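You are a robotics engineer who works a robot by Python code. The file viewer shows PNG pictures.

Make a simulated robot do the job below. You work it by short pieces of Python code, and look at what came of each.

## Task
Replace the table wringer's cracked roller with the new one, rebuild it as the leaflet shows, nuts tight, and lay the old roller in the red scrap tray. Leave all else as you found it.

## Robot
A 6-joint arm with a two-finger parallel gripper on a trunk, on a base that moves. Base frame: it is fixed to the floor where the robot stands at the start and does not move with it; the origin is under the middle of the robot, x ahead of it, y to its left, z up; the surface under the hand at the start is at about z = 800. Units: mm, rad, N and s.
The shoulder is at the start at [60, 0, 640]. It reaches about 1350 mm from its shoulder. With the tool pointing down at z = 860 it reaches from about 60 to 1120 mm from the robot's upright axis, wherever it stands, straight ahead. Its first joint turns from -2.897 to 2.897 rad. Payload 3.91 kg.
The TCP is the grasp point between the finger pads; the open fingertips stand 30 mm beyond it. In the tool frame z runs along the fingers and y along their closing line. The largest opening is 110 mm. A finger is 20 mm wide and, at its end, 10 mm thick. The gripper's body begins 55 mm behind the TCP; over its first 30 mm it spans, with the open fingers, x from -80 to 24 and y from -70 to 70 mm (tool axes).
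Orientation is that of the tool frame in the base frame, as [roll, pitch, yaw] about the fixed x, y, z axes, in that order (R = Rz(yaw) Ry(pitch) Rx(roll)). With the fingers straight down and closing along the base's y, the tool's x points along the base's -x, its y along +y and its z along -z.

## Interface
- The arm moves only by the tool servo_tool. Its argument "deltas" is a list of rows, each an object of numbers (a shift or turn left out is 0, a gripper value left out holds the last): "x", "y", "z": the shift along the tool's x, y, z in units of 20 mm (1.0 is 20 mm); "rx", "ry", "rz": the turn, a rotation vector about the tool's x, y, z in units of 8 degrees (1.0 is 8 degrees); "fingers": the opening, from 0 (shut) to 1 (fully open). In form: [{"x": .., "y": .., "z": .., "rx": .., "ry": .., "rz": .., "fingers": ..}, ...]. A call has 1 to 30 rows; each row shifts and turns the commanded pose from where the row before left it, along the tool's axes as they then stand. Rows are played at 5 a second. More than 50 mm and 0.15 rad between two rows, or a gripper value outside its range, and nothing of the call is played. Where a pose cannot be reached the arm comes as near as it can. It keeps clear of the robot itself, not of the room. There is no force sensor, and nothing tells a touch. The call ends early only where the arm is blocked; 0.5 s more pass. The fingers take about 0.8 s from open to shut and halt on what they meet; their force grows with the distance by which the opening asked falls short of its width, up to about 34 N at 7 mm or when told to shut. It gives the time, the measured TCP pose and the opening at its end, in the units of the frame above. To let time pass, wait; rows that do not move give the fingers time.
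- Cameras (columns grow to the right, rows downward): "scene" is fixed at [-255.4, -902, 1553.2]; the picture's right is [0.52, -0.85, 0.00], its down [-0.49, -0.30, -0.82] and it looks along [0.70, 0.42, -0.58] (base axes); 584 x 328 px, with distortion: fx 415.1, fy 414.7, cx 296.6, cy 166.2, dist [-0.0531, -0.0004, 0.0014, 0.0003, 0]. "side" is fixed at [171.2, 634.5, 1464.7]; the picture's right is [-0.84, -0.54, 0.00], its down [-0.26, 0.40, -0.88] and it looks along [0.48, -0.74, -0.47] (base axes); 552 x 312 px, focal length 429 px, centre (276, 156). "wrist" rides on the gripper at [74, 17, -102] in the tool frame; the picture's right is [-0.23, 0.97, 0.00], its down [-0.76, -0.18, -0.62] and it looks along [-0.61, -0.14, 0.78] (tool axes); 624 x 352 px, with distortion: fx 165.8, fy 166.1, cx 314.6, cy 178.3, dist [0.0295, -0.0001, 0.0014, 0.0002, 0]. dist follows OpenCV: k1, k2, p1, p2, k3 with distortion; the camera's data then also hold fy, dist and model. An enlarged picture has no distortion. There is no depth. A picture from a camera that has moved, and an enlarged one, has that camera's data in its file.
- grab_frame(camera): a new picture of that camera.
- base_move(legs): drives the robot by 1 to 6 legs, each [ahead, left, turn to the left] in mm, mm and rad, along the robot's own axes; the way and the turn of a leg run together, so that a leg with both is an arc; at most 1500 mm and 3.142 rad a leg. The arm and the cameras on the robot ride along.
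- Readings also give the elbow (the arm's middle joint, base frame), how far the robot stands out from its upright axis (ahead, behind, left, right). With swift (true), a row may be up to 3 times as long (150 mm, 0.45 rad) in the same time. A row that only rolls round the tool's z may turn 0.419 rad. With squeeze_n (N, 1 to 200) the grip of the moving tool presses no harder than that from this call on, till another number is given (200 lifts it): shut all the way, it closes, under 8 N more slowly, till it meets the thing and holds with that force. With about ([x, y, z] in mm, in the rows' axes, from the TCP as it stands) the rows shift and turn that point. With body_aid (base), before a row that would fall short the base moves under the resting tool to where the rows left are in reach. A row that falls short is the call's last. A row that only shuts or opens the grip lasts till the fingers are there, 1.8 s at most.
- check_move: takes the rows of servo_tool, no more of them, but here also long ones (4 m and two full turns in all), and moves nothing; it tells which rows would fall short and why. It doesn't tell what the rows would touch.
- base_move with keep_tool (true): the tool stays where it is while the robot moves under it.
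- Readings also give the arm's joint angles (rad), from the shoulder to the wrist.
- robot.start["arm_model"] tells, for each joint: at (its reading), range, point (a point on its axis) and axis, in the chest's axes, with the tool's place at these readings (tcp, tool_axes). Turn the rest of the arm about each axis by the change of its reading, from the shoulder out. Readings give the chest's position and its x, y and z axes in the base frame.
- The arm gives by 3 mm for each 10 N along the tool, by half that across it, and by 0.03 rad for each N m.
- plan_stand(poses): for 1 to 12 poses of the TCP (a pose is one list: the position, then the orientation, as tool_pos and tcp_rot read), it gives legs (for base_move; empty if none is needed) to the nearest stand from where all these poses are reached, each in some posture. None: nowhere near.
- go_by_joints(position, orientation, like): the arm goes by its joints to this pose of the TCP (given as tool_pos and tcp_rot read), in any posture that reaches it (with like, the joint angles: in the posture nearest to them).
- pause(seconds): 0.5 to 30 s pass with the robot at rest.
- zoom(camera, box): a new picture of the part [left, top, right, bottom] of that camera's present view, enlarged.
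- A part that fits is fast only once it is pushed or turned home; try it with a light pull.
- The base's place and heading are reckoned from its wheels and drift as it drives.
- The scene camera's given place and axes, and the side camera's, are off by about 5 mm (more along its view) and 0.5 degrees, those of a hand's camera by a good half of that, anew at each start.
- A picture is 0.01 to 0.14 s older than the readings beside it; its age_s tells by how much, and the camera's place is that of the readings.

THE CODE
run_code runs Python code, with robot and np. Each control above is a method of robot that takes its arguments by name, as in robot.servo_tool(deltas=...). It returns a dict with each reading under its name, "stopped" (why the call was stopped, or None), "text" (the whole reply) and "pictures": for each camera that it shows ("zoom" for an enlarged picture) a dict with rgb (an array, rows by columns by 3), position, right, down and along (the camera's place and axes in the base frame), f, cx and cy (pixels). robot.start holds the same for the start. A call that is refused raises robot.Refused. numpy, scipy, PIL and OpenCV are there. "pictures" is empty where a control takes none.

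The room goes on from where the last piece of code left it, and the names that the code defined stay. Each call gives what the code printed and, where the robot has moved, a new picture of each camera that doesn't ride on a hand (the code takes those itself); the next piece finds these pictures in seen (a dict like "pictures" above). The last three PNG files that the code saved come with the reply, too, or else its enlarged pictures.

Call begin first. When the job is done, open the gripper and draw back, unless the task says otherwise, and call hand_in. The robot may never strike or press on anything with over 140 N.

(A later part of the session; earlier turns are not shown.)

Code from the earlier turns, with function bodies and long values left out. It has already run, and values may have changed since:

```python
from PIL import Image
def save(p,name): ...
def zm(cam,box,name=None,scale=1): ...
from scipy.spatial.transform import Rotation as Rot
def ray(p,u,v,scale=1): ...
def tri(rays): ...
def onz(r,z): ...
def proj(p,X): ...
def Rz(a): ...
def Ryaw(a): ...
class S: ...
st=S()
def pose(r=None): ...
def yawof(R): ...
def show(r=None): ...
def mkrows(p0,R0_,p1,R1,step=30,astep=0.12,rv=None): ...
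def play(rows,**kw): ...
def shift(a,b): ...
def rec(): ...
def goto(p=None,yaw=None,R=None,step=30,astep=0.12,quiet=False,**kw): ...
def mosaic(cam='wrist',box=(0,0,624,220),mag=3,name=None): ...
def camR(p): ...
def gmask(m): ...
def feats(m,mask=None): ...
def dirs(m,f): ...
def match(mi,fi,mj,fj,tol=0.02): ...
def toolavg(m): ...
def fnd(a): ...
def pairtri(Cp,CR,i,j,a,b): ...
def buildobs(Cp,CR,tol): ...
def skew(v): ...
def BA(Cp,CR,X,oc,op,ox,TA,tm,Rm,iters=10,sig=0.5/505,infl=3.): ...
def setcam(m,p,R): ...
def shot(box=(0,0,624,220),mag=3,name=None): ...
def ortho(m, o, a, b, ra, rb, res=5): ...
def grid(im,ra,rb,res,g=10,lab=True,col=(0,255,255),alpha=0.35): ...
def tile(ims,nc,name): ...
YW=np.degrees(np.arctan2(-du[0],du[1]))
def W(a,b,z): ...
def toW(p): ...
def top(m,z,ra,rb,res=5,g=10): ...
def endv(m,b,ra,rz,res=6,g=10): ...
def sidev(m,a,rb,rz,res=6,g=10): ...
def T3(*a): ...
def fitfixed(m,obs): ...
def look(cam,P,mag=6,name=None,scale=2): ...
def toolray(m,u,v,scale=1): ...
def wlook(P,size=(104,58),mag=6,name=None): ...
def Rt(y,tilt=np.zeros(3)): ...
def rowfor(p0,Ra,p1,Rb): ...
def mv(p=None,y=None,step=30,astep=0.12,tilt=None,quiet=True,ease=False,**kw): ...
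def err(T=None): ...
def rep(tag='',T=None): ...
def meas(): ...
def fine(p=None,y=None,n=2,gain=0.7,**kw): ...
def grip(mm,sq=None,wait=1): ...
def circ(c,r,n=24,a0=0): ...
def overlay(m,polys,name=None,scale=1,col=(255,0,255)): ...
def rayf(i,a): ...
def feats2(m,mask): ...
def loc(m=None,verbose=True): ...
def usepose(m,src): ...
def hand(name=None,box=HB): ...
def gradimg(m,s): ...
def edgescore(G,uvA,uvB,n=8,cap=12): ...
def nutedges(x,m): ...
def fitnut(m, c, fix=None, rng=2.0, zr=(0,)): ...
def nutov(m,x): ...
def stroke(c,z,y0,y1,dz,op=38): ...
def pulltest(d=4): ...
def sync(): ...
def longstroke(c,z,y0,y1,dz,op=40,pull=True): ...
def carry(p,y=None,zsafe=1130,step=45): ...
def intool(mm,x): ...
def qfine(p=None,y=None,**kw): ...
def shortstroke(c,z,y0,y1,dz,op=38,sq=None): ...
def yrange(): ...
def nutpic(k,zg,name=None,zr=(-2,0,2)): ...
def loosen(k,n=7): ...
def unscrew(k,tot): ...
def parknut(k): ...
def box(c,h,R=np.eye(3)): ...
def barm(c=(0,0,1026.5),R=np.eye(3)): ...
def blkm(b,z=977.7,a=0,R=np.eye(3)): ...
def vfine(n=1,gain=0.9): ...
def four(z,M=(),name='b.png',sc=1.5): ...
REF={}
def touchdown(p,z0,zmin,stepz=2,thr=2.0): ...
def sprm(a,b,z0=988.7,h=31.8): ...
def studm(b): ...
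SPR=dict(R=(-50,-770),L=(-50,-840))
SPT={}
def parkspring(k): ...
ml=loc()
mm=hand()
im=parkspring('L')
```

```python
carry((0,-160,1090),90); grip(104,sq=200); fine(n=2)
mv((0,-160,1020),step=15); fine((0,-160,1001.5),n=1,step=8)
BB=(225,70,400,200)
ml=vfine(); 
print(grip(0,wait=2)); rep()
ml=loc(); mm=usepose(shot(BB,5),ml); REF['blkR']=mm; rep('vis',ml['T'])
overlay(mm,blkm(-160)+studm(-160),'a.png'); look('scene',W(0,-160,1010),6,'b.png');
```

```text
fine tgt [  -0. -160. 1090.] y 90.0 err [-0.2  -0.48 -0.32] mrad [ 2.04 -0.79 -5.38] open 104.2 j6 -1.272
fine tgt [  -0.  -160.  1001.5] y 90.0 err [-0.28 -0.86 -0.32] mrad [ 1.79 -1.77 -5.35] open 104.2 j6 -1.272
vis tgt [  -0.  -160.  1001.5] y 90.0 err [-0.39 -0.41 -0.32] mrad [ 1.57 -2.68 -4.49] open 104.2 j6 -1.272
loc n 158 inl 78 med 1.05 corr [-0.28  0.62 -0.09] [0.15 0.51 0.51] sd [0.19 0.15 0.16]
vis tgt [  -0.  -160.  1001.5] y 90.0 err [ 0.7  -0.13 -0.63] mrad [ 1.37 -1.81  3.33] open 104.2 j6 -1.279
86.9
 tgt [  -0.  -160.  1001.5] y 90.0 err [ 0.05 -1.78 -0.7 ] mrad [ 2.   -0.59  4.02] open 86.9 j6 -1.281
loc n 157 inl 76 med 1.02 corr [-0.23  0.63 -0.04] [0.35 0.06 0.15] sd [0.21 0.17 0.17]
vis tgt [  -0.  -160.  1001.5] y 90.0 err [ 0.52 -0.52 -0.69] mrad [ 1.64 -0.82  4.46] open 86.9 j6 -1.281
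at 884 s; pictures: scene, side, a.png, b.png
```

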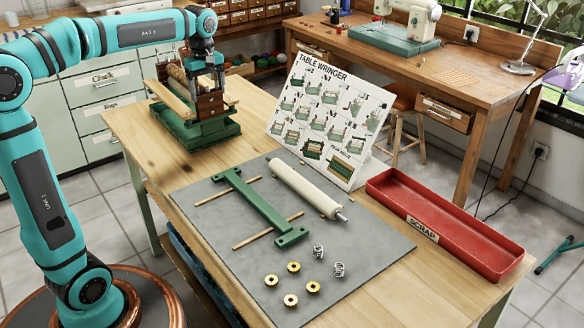

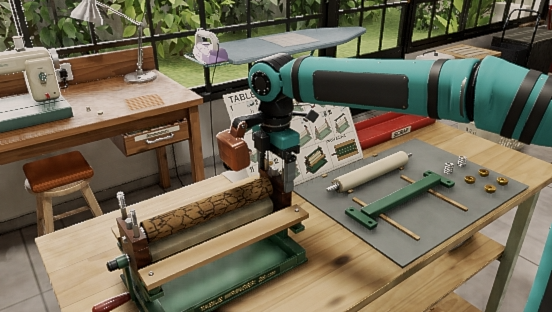

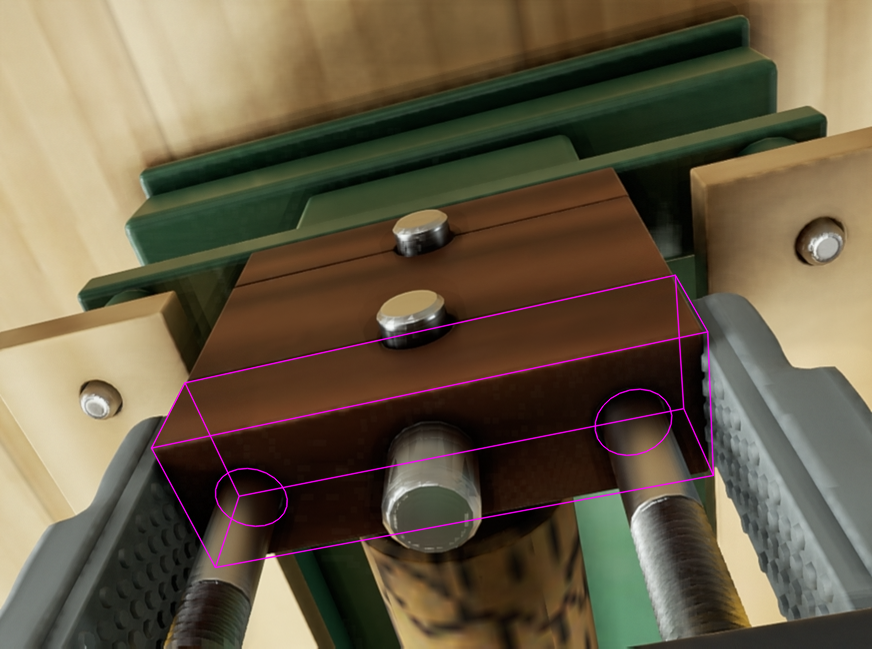

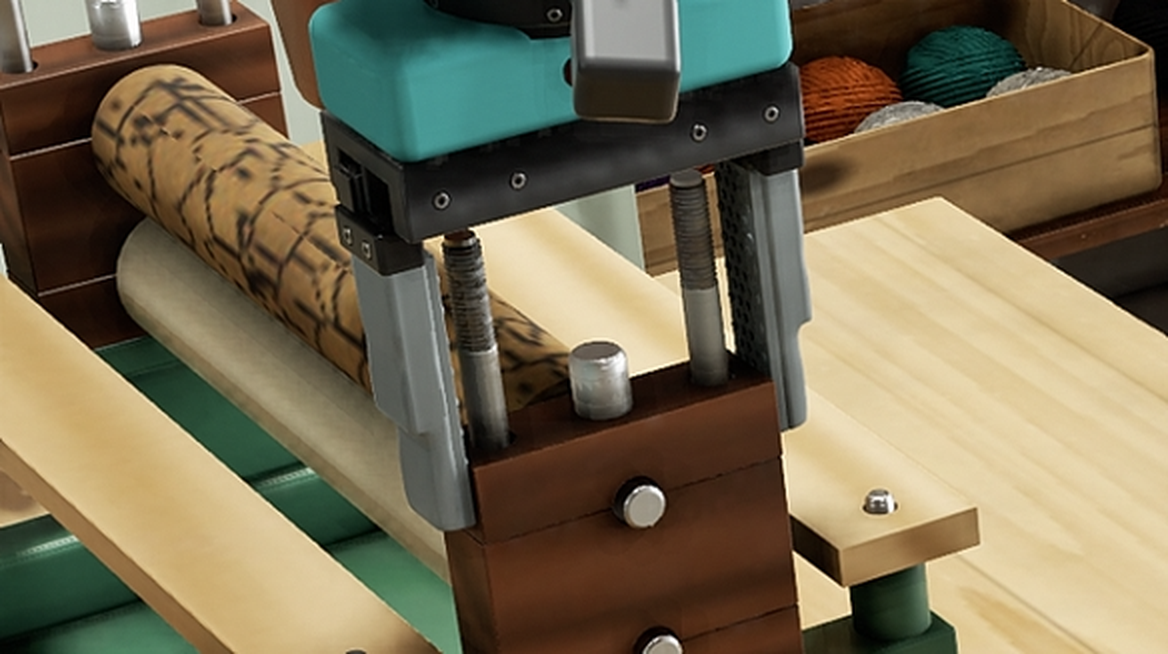

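```python
def liftsteps(steps,lim=4.5,step=4):
    for dz in steps:
        mv(toW(st.tp)+[0,0,dz],step=step); e,r=err(); rep()
        if abs(e[2])>lim: print('LAG'); return False
    return True
ok=liftsteps((5,10,15,15,15,14))
mm=shot(BB,5); REF['blkR74']=(mm,look('scene',W(0,-160,1030),6,'b.png'),look('side',W(0,-160,1030),6))
if ok: ok=liftsteps((10,20))
m2=shot(BB,5); tile([mm['rgb'],m2['rgb']],2,'a.png'); look('side',W(0,-160,1040),6,'c.png');
```

```text
tgt [  -0.  -160.  1006.5] y 90.0 err [ 0.15 -0.66 -1.  ] mrad [ 2.   -0.59  2.02] open 86.9 j6 -1.279
 tgt [   0.  -160.  1016.5] y 90.0 err [ 1.74 -0.35 -2.5 ] mrad [2.   0.6  4.02] open 86.9 j6 -1.281
 tgt [   0.  -160.  1031.5] y 90.0 err [-0.15  0.08 -0.9 ] mrad [2.   0.6  4.02] open 86.9 j6 -1.279
 tgt [   0.  -160.  1046.5] y 90.0 err [ 0.02  0.47 -2.3 ] mrad [2.   0.6  4.02] open 86.9 j6 -1.279
 tgt [   0.  -160.  1061.5] y 90.0 err [ 0.98 -0.87 -2.7 ] mrad [ 2.   -0.59  4.02] open 86.9 j6 -1.281
 tgt [   0.  -160.  1075.5] y 90.0 err [ 0.5  -0.74 -2.  ] mrad [ 2.   -0.59  4.02] open 86.9 j6 -1.281
 tgt [   0.  -160.  1085.5] y 90.0 err [-0.62 -0.64 -2.4 ] mrad [2.   0.6  4.02] open 86.9 j6 -1.279
 tgt [   0.  -160.  1105.5] y 90.0 err [ 0.59 -0.7  -1.9 ] mrad [ 2.   -0.59  4.02] open 86.9 j6 -1.279
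at 893 s; pictures: scene, side, b.png, a.png, c.png
```

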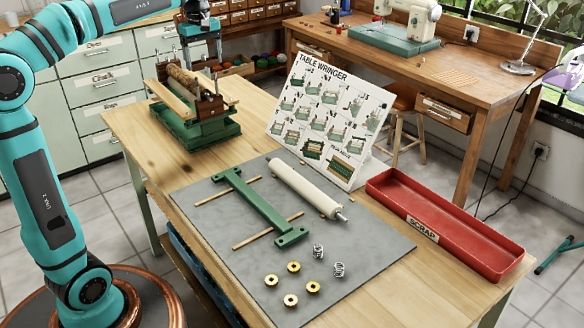

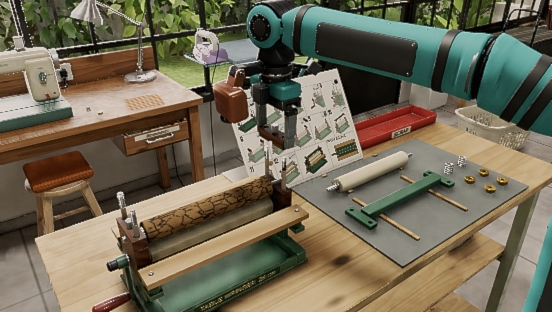

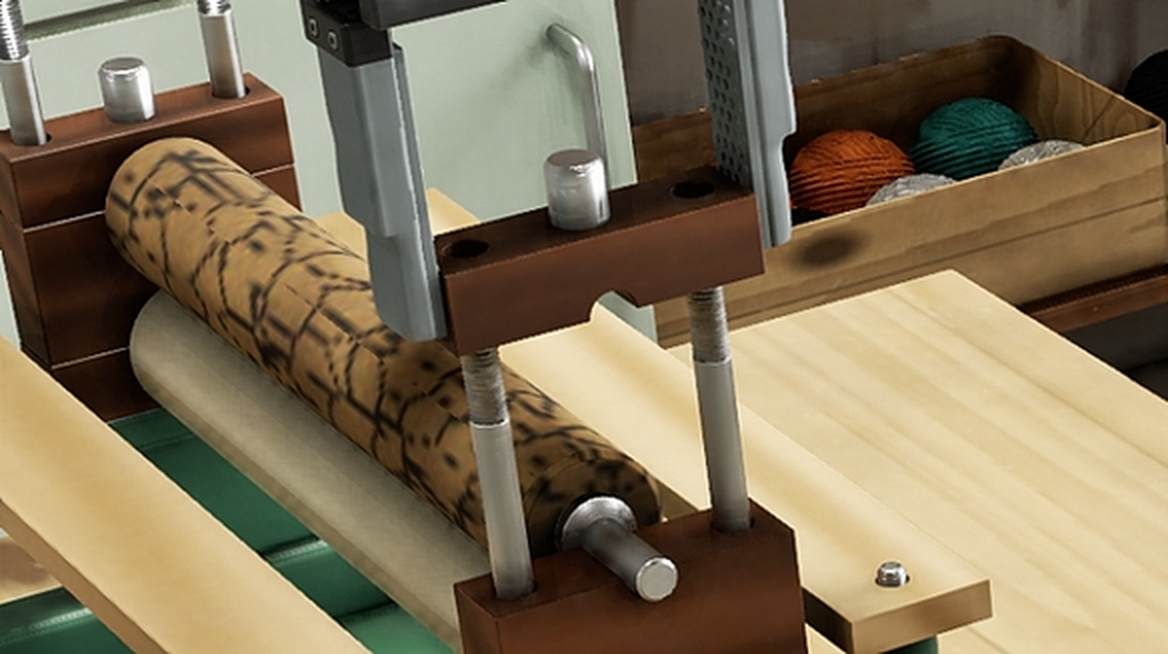

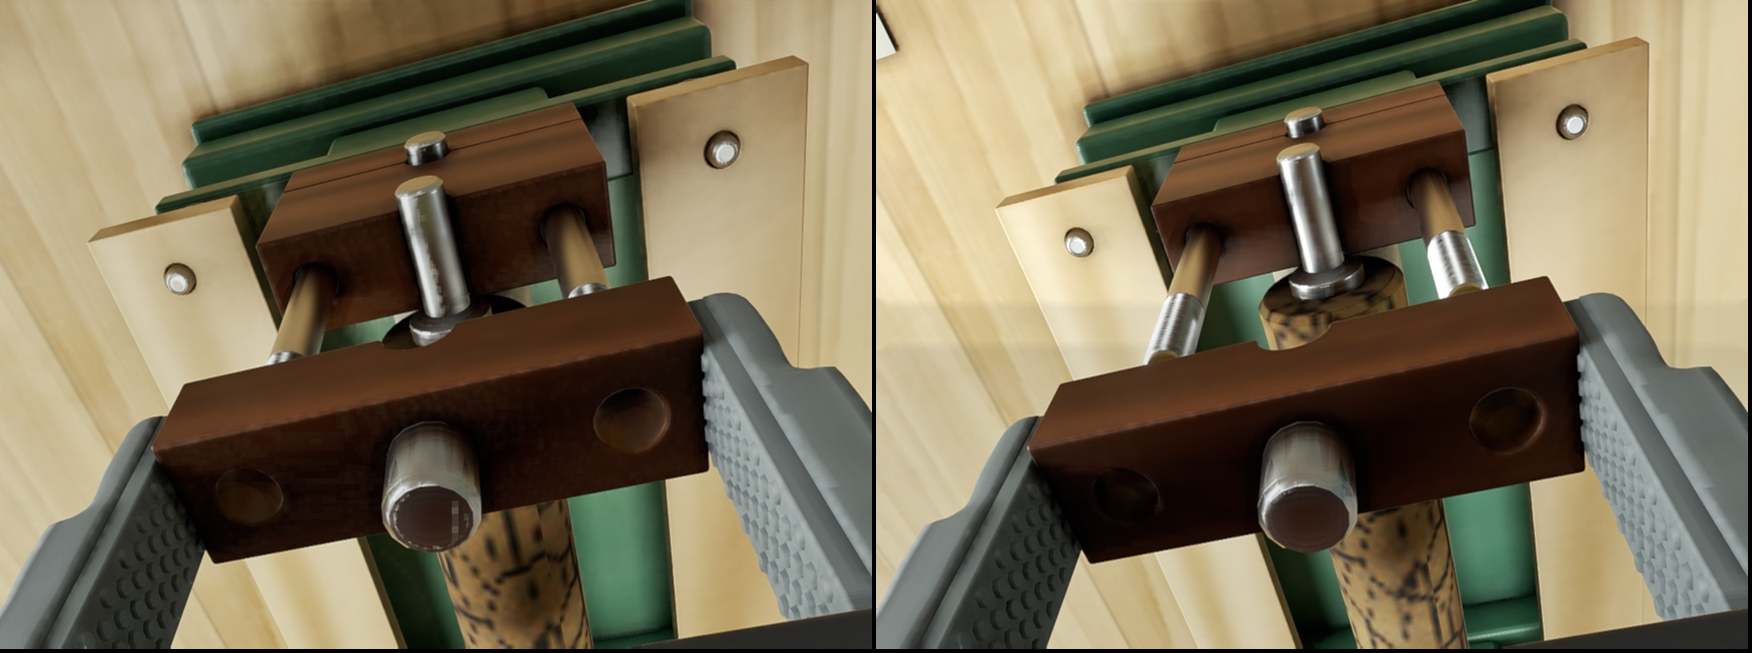

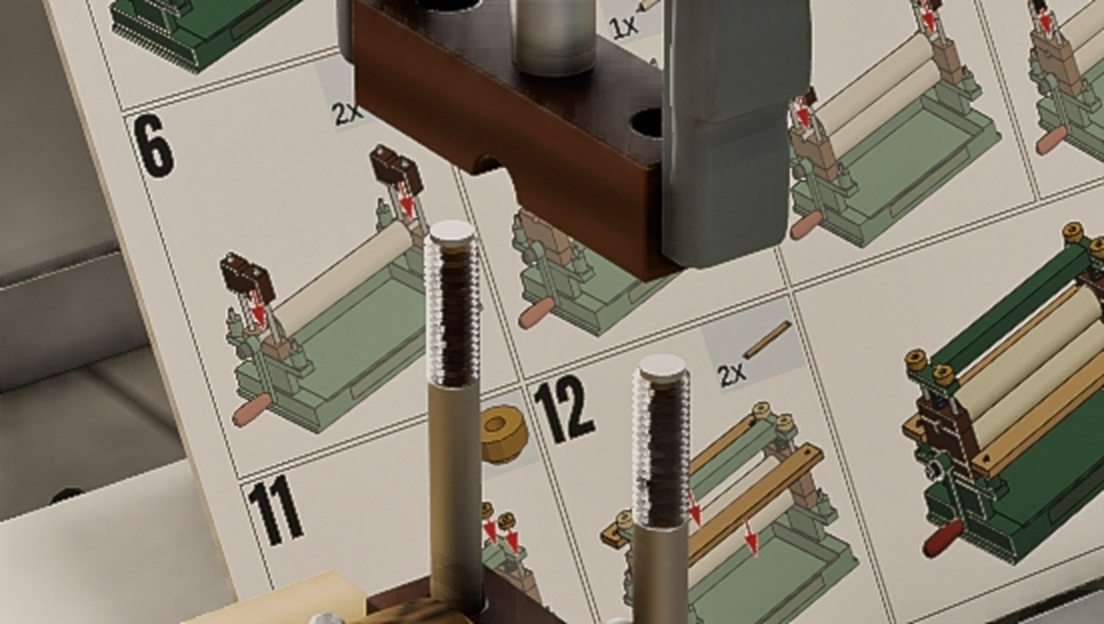

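```python
BLK=dict(R=(60,-790),L=(60,-850)); BLT={}
def parkblock(k,y):
    carry((*BLK[k],865),y,zsafe=1125); fine(n=2)
    z=touchdown(BLK[k],846,836,1.5,1.8); print('contact',z)
    mv((*BLK[k],z-0.7),step=3); BLT[k]=meas(); print(toW(BLT[k][0]),yawof(BLT[k][1])-YW)
    grip(104); sync(); mv((*BLK[k],880),step=10)
    mm=shot(BB,5); return overlay(mm,blkm(BLK[k][1],819,BLK[k][0]))
im=parkblock('R',90)
carry((0,160,1090),-90); fine(n=2)
mv((0,160,1020),step=15); fine((0,160,1001.5),n=1,step=8)
ml=vfine(); 
print(grip(0,wait=2)); rep()
ml=loc(); mm=usepose(shot(BB,5),ml); REF['blkL']=mm; rep('vis',ml['T'])
tile([im,overlay(mm,blkm(160)+studm(160))],2,'a.png'); look('side',W(0,160,1010),6,'b.png');
```

```text
fine tgt [  60. -790.  865.] y 90.0 err [-0.15 -0.27  0.49] mrad [ 1.65  1.9  -3.85] open 86.9 j6 -2.238
  z 844.5 lag 0.4
  z 843.0 lag 0.2
  z 841.5 lag 1.3
  z 840.0 lag 2.7
contact 842.595328204328
[  57.96 -790.01  842.69] 89.71839147993163
fine tgt [   0.  160. 1090.] y -90.0 err [-1.93 -0.13  0.13] mrad [-3.26  0.95  1.52] open 103.8 j6 2.307
fine tgt [   0.   160.  1001.5] y -90.0 err [ 0.14 -0.02 -0.05] mrad [-2.48  0.9   1.37] open 103.8 j6 2.307
vis tgt [   0.   160.  1001.5] y -90.0 err [0.44 0.01 0.19] mrad [-1.92  1.46  1.23] open 103.8 j6 2.307
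loc n 70 inl 50 med 0.45 corr [0.21 0.57 0.  ] [ 0.12 -1.24  0.46] sd [0.17 0.17 0.21]
vis tgt [   0.   160.  1001.5] y -90.0 err [-0.18  0.24  0.39] mrad [ 3.94 -3.45  1.26] open 103.8 j6 2.307
86.8
 tgt [   0.   160.  1001.5] y -90.0 err [-0.53  1.4   0.9 ] mrad [ 1.   -4.59  0.43] open 86.8 j6 2.309
loc n 73 inl 57 med 0.50 corr [ 0.21 -0.39  0.02] [ 0.5   0.74 -0.47] sd [0.16 0.17 0.18]
vis tgt [   0.   160.  1001.5] y -90.0 err [-0.44  0.64  1.  ] mrad [ 1.35 -3.38  0.86] open 86.8 j6 2.309
at 928 s; pictures: scene, side, a.png, b.png
```

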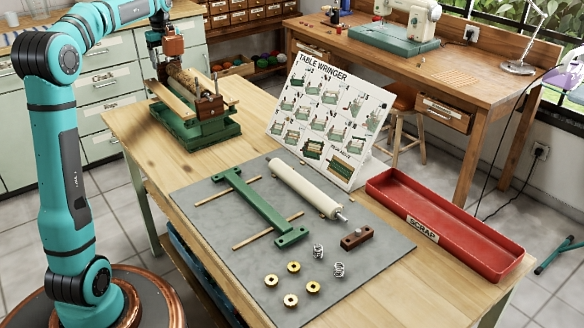

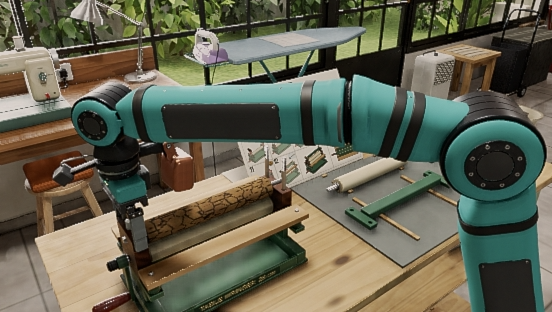

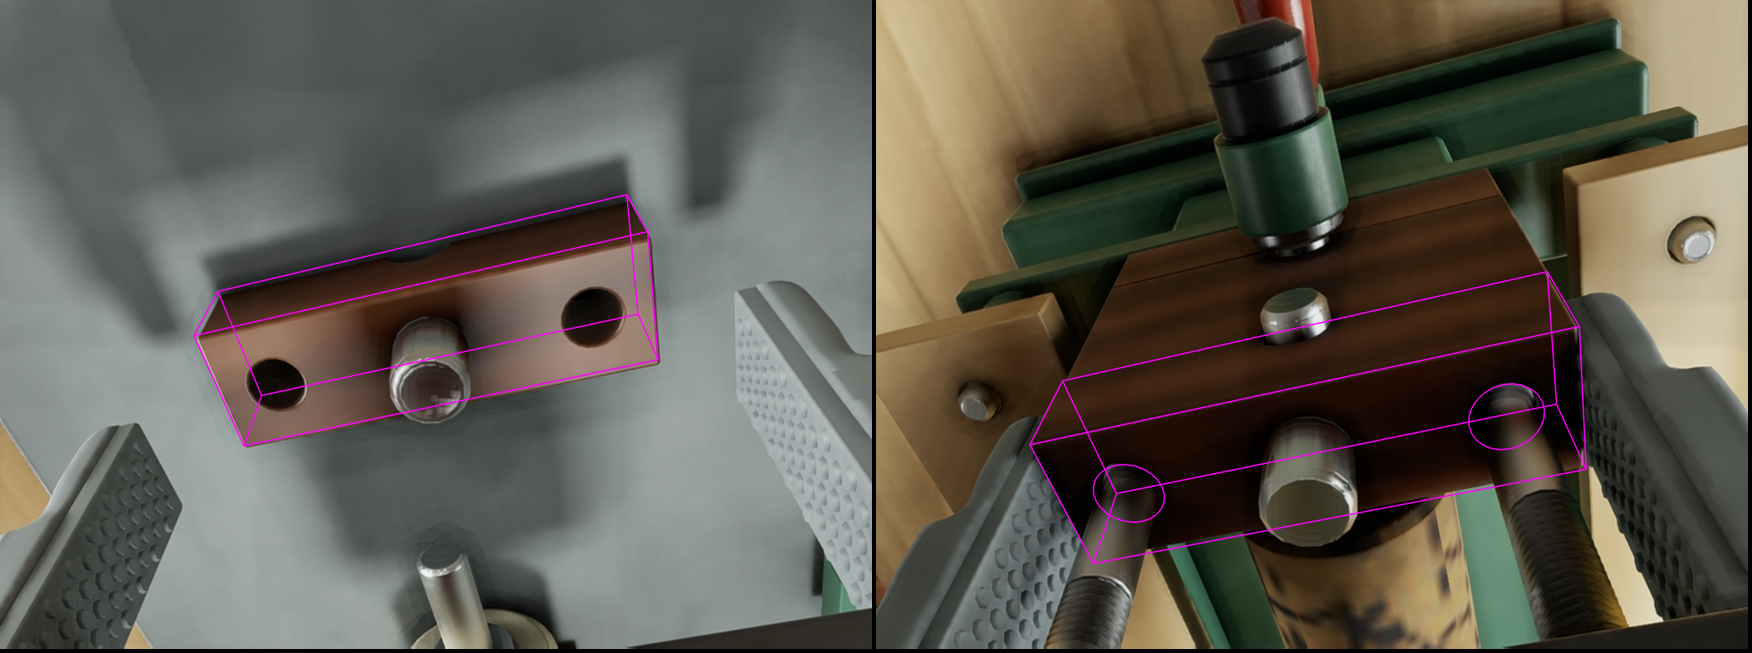

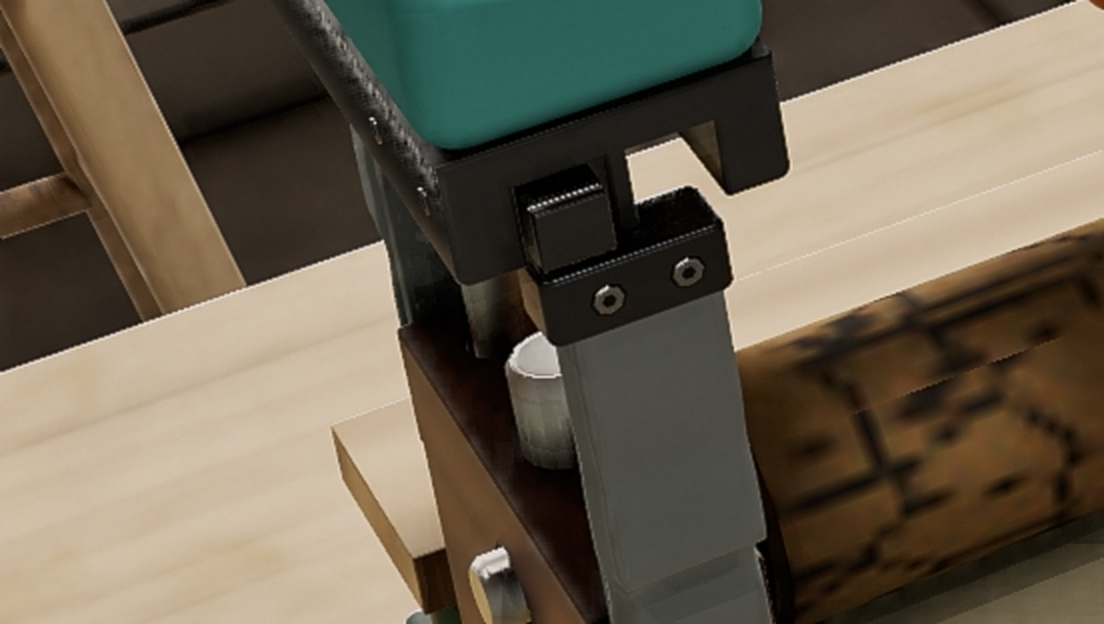

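```python
ok=liftsteps((5,10,15,15,15,14))
mm=shot(BB,5); REF['blkL74']=(mm,look('scene',W(0,160,1030),6),look('side',W(0,160,1030),6,'b.png'))
if ok: ok=liftsteps((10,20))
m2=shot(BB,5)
if ok: im=parkblock('L',-90); tile([m2['rgb'],im],2,'a.png'); mv((*BLK['L'],980))
```

```text
tgt [  -0.   160.  1006.5] y -90.0 err [-0.2   0.02 -0.3 ] mrad [ 1.   -4.59  0.43] open 86.8 j6 2.309
 tgt [  -0.   160.  1016.5] y -90.0 err [-1.43 -0.68  1.2 ] mrad [ 1.   -4.59  0.43] open 86.8 j6 2.309
 tgt [  -0.   160.  1031.5] y -90.0 err [ 0.66 -1.36  1.6 ] mrad [ 1.01 -4.59  2.43] open 86.8 j6 2.307
 tgt [  -0.   160.  1046.5] y -90.0 err [-0.46  0.13  1.2 ] mrad [ 1.   -4.59  0.43] open 86.8 j6 2.307
 tgt [  -0.   160.  1061.5] y -90.0 err [-0.37  0.17  2.  ] mrad [ 1.   -4.59  0.43] open 86.8 j6 2.307
 tgt [  -0.   160.  1075.5] y -90.0 err [-0.61 -0.03  0.4 ] mrad [ 1.   -4.59  0.43] open 86.8 j6 2.309
 tgt [  -0.   160.  1085.5] y -90.0 err [-1.16 -1.11  0.8 ] mrad [ 1.   -4.59  0.43] open 86.8 j6 2.307
 tgt [  -0.   160.  1105.5] y -90.0 err [-0.74  0.02  0.5 ] mrad [ 1.   -4.59  0.43] open 86.8 j6 2.307
fine tgt [  60. -850.  865.] y -90.0 err [ 1.31 -0.43  0.38] mrad [ 2.51 -3.24  0.65] open 86.8 j6 0.84
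  z 844.5 lag 0.1
  z 843.0 lag 1.4
  z 841.5 lag 3.0
contact 844.773909856503
[  61.42 -850.31  844.77] -89.97388030714494
at 957 s; pictures: scene, side, b.png, a.png
```

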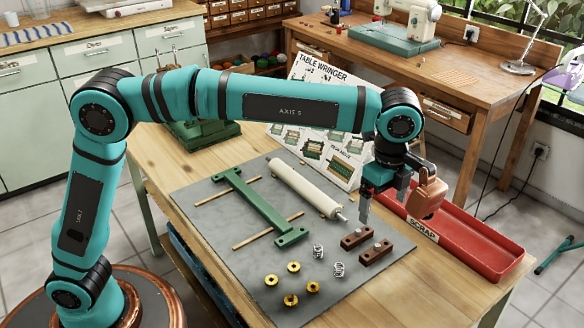

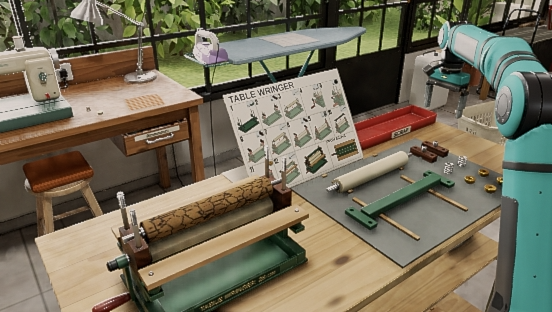

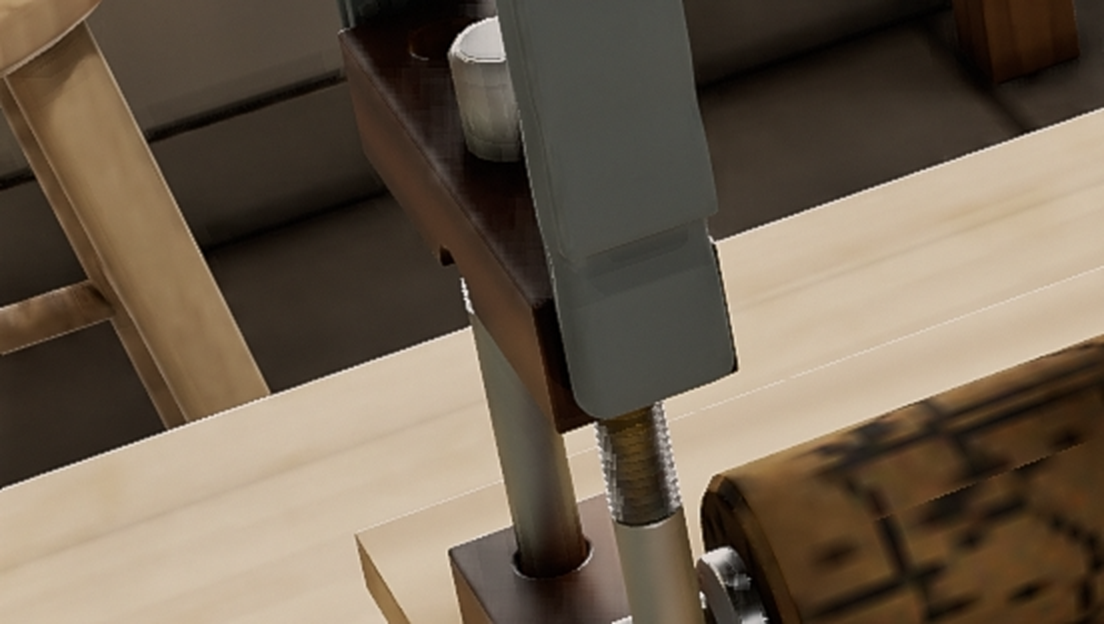

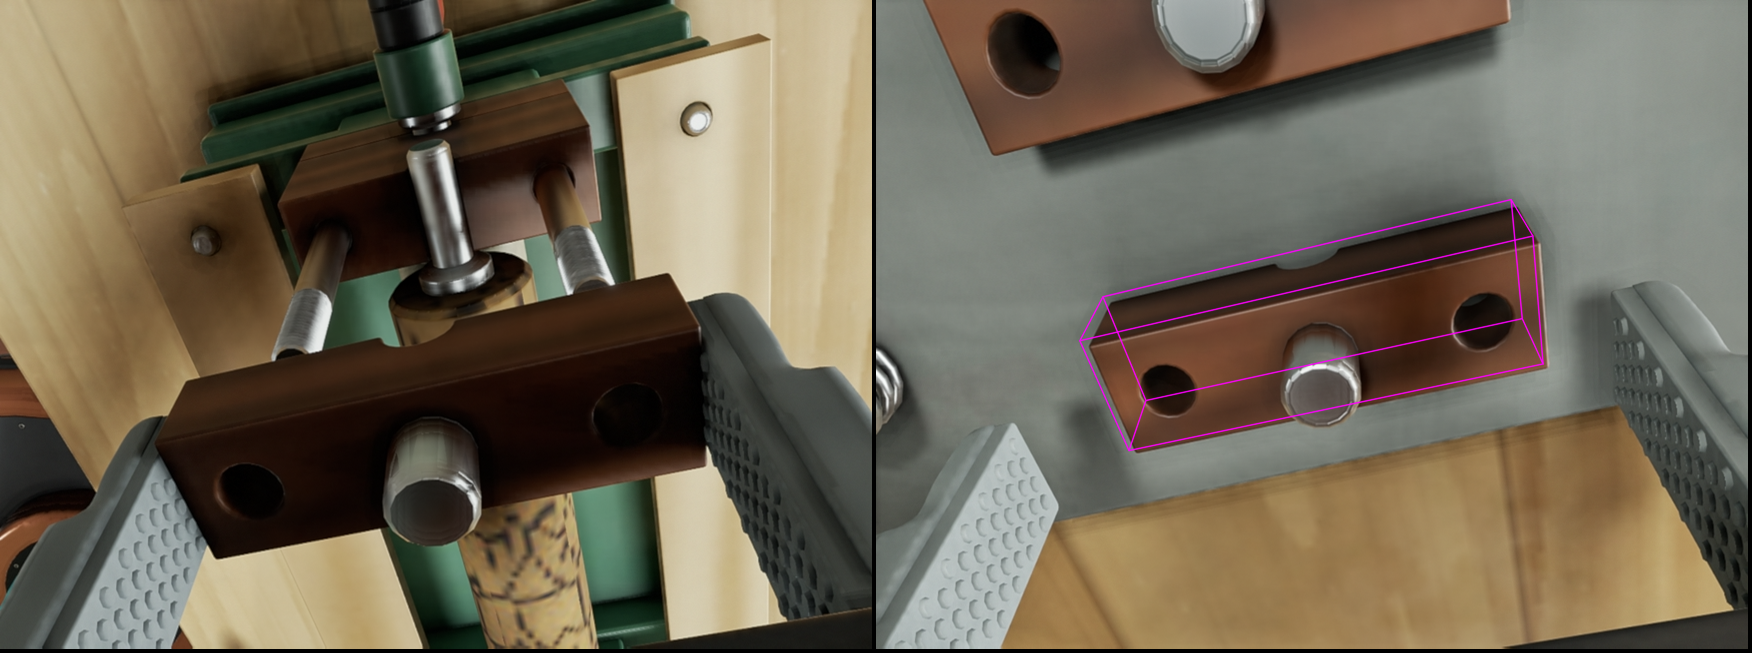

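```python
def rolm(a,b,z,yaw=0,pitch=0):
    R=Rz(yaw)@Rot.from_euler('x',pitch,degrees=True).as_matrix(); out=[]
    t=np.linspace(0,2*np.pi,25)
    for bb,r in((140,22),(145.5,11),(178,6)):
        for s in(-1,1): out.append(np.array([W(*(np.array([a,b,z])+R@[r*np.cos(x),s*bb,r*np.sin(x)])) for x in t]))
    return out
mv((250,-860,1030),0,ease=True); mT=shot()
Image.fromarray(top(mT,845,(160,380),(-1100,-620),2.5,20)).save('a.png')
mv((100,-700,1030),0,ease=True); fine((110,-665,960),n=1); mA=loc(); mAz=usepose(wlook(W(72,-715,830),(150,110)),mA)
fine((110,-490,960),n=1); mB=loc(); mBz=usepose(wlook(W(70,-405,830),(150,110)),mB)
tile([top(mAz,830,(30,110),(-760,-670),7),top(mBz,830,(30,110),(-450,-360),7)],2,'b.png')
tile([top(mA,830,(30,110),(-760,-360),3),top(mB,830,(30,110),(-760,-360),3)],2,'c.png')
print(toW(mA['position']),toW(mB['position']))
```

```text
fine tgt [ 110. -665.  960.] y 0.0 err [-1.16  0.19  0.23] mrad [ 3.06 -0.06  3.37] open 103.7 j6 -0.494
loc n 31 inl 17 med 0.94 corr [ 0.32 -0.47 -0.12] [-0.37 -0.06 -1.19] sd [0.25 0.26 0.2 ]
fine tgt [ 110. -490.  960.] y 0.0 err [-0.67  0.31  0.91] mrad [2.38 0.56 2.45] open 103.7 j6 -0.26
loc n 123 inl 75 med 0.75 corr [-0.21 -0.25 -0.53] [ 0.49  0.06 -0.09] sd [0.14 0.11 0.11]
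[  37.28 -646.37 1062.16] [  37.32 -471.07 1062.49]
at 969 s; pictures: scene, side, a.png, b.png, c.png
```

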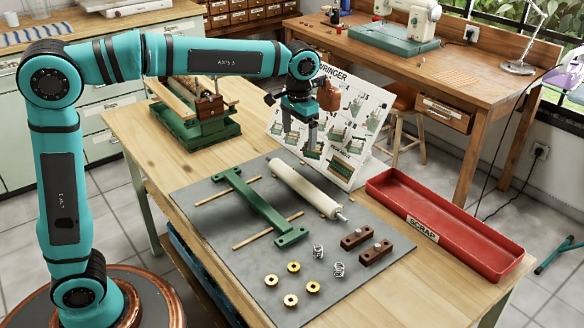

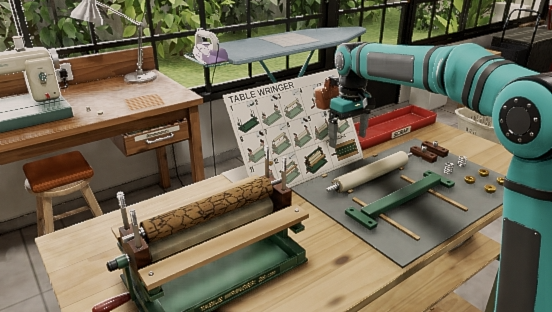

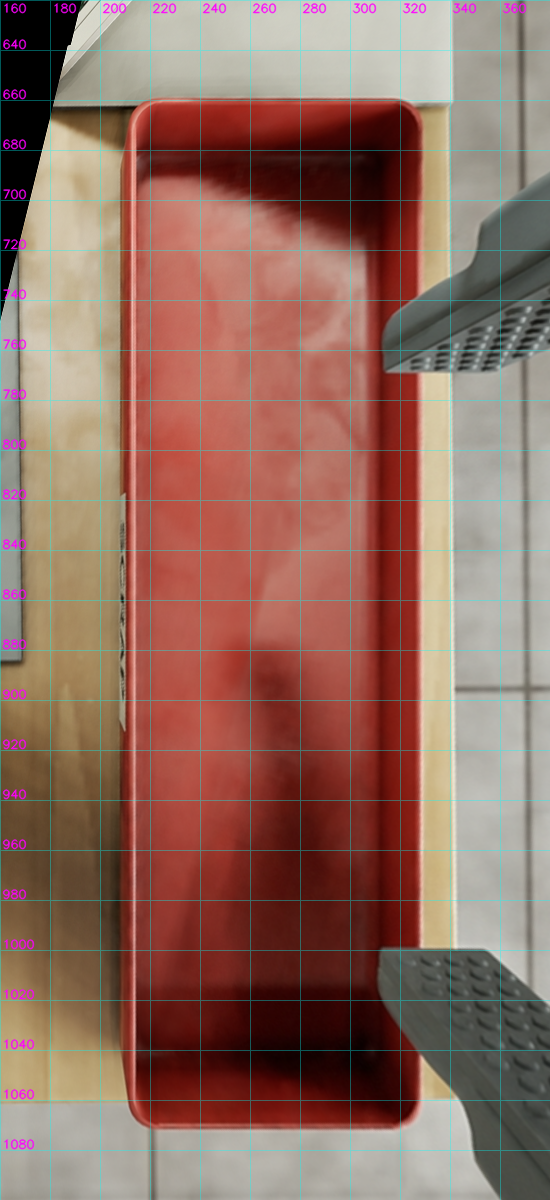

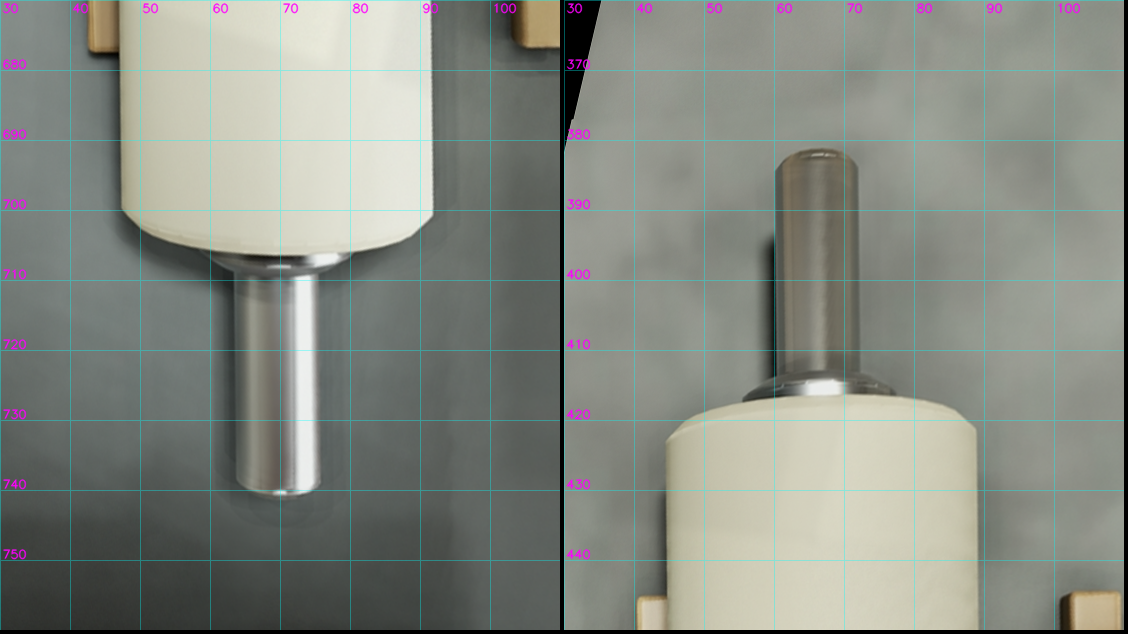

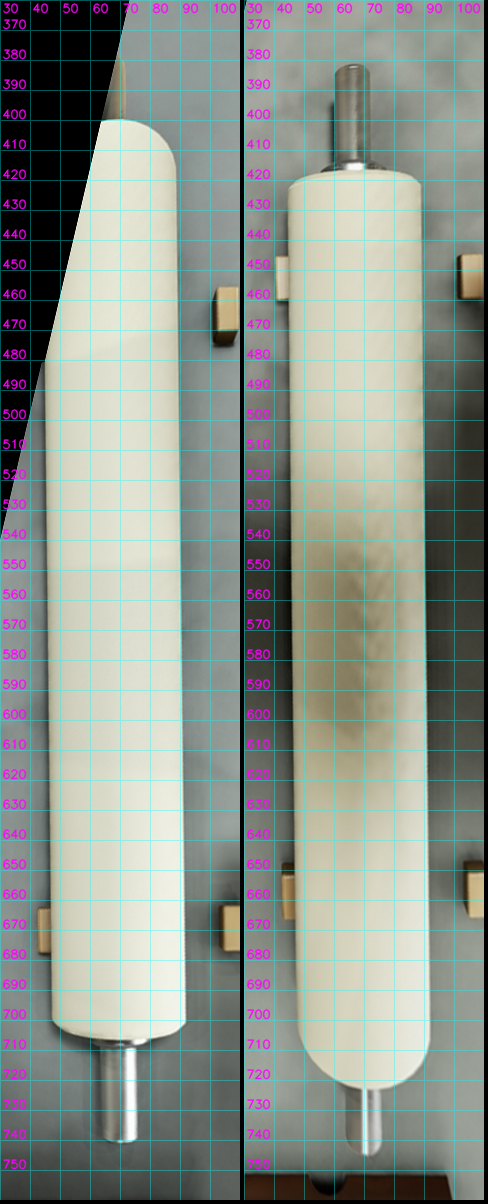

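```python
grip(62)
carry((0,0,1090),-90); fine(n=2)
mv((0,0,1000),step=15); fine((0,0,981.5),n=1,step=8)
ml=vfine()
print(grip(0,wait=2)); rep()
REF['rol0']=(four(975,rolm(0,0,966.5),'a.png'),loc()); rep('vis',REF['rol0'][1]['T'])
```

```text
fine tgt [   0.    0. 1090.] y -90.0 err [ 1.31 -1.18 -0.29] mrad [-1.8  -0.5  -1.75] open 61.9 j6 2.117
fine tgt [  0.    0.  981.5] y -90.0 err [-0.12 -0.72  0.02] mrad [-1.94 -0.36 -1.97] open 61.9 j6 2.117
vis tgt [  0.    0.  981.5] y -90.0 err [-0.14 -0.68 -0.22] mrad [-0.93 -0.38 -1.84] open 61.9 j6 2.117
loc n 45 inl 38 med 0.41 corr [-0.15  0.03 -0.47] [ 1.49 -0.11 -0.68] sd [0.29 0.32 0.36]
vis tgt [  0.    0.  981.5] y -90.0 err [ 0.42 -0.27 -0.59] mrad [-0.52 -0.06 -1.91] open 61.9 j6 2.119
43.3
 tgt [  0.    0.  981.5] y -90.0 err [ 1.42 -0.45 -0.9 ] mrad [-2.    0.59  3.43] open 43.3 j6 2.114
loc n 36 inl 26 med 0.37 corr [ 0.01 -0.03 -0.04] [ 0.82 -1.13  0.18] sd [0.29 0.3  0.33]
vis tgt [  0.    0.  981.5] y -90.0 err [ 0.34 -0.25 -0.08] mrad [-0.82 -0.58  4.15] open 43.3 j6 2.114
at 984 s; pictures: scene, side, a.png
```

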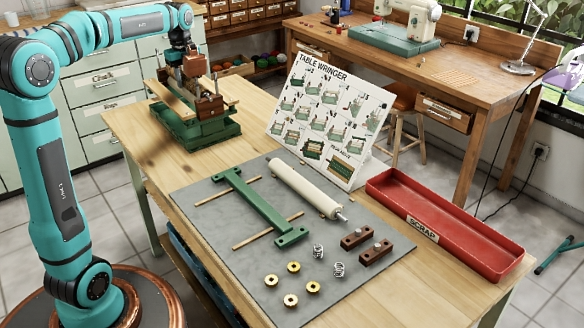

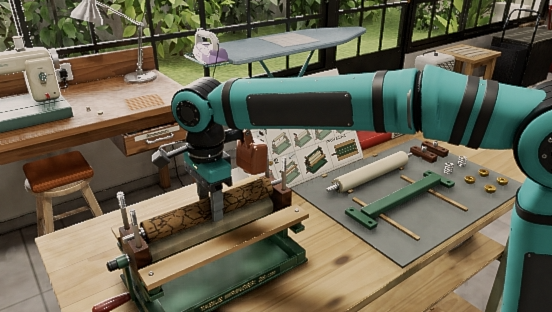

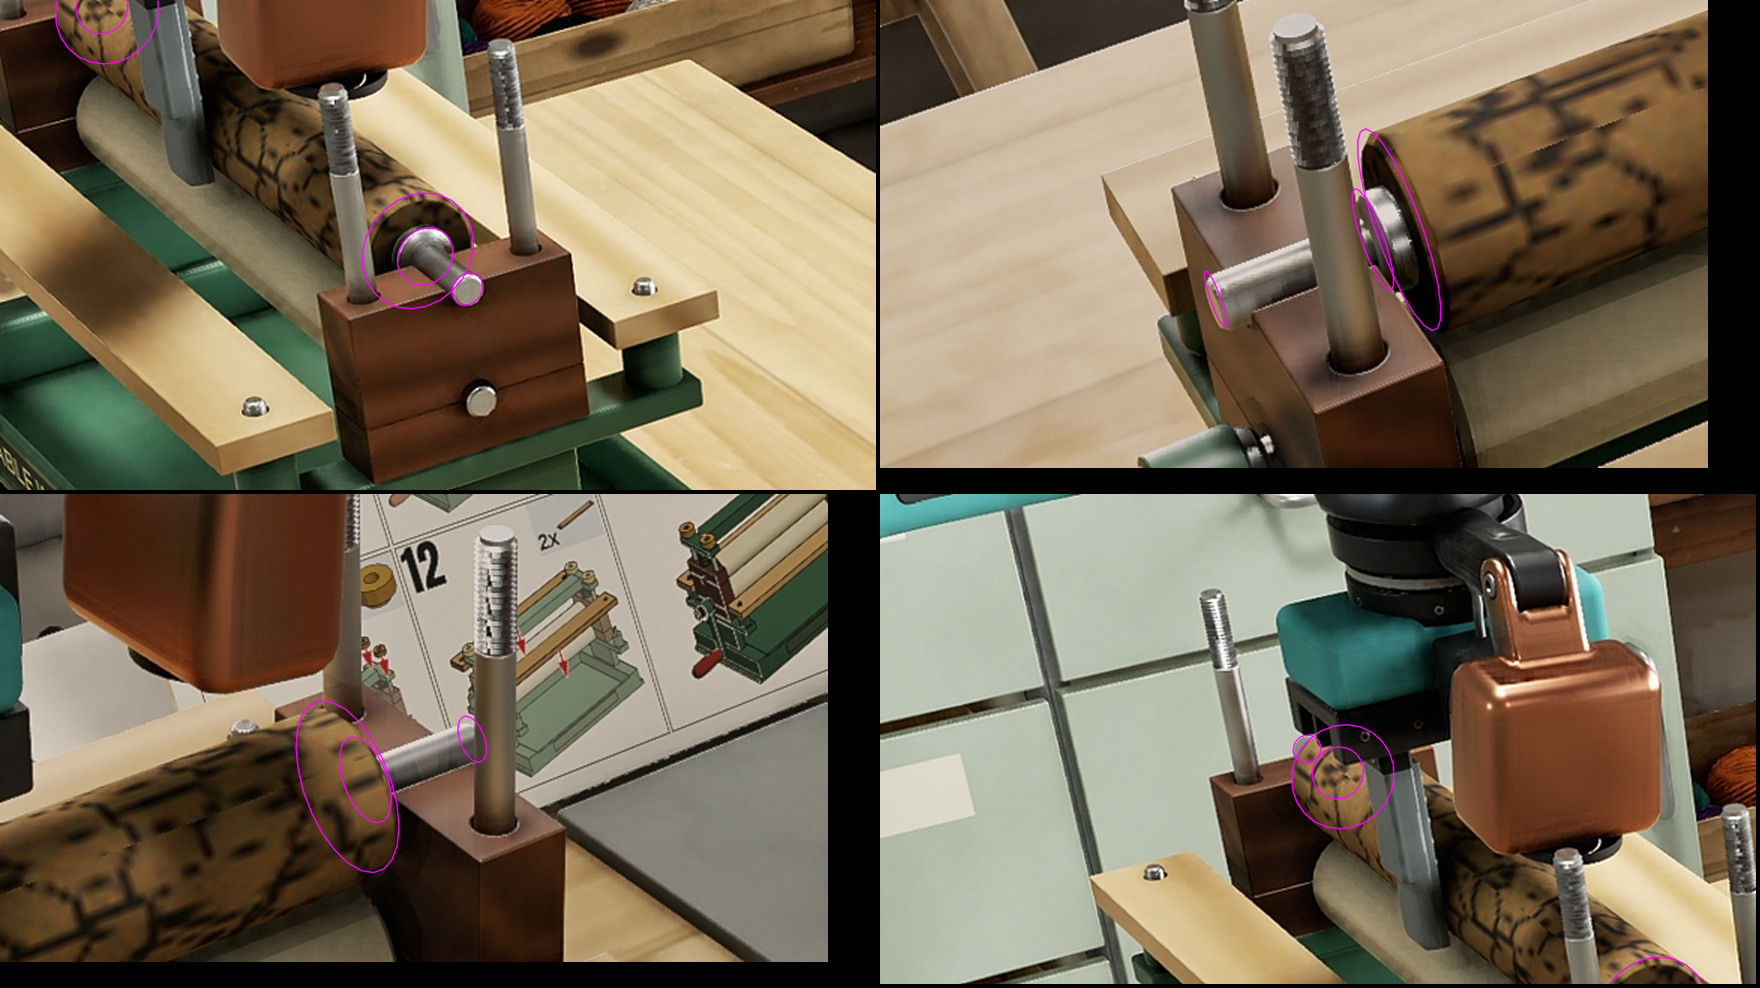

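```python
ok=liftsteps((6,10),lim=6); REF['rol16']=four(975,rolm(0,0,982.5),'a.png')
if ok: ok=liftsteps((30,50,50),lim=6,step=10)
four(1050,(),'b.png');
print(robot.check_move(deltas=[rowfor(st.p,st.R,W(270,-865.5,840),st.R)])['text'])
```

```text
tgt [  0.    0.  987.5] y -90.0 err [-0.41  0.66 -3.2 ] mrad [-4.    1.59  3.43] open 43.3 j6 2.114
 tgt [  0.    0.  997.5] y -90.0 err [-0.78  1.05  0.  ] mrad [-2.    1.59  3.43] open 43.3 j6 2.114
 tgt [   0.     0.  1027.5] y -90.0 err [-0.43 -2.04  0.3 ] mrad [-2.    1.59  3.43] open 43.3 j6 2.112
 tgt [   0.     0.  1077.5] y -90.0 err [-1.42  0.48  0.8 ] mrad [-2.    1.59  3.43] open 43.3 j6 2.115
 tgt [   0.     0.  1127.5] y -90.0 err [-0.33 -1.46 -0.3 ] mrad [-2.    1.59  3.43] open 43.3 j6 2.114
every row is in reach
at 990 s; pictures: scene, side, a.png, b.png
```

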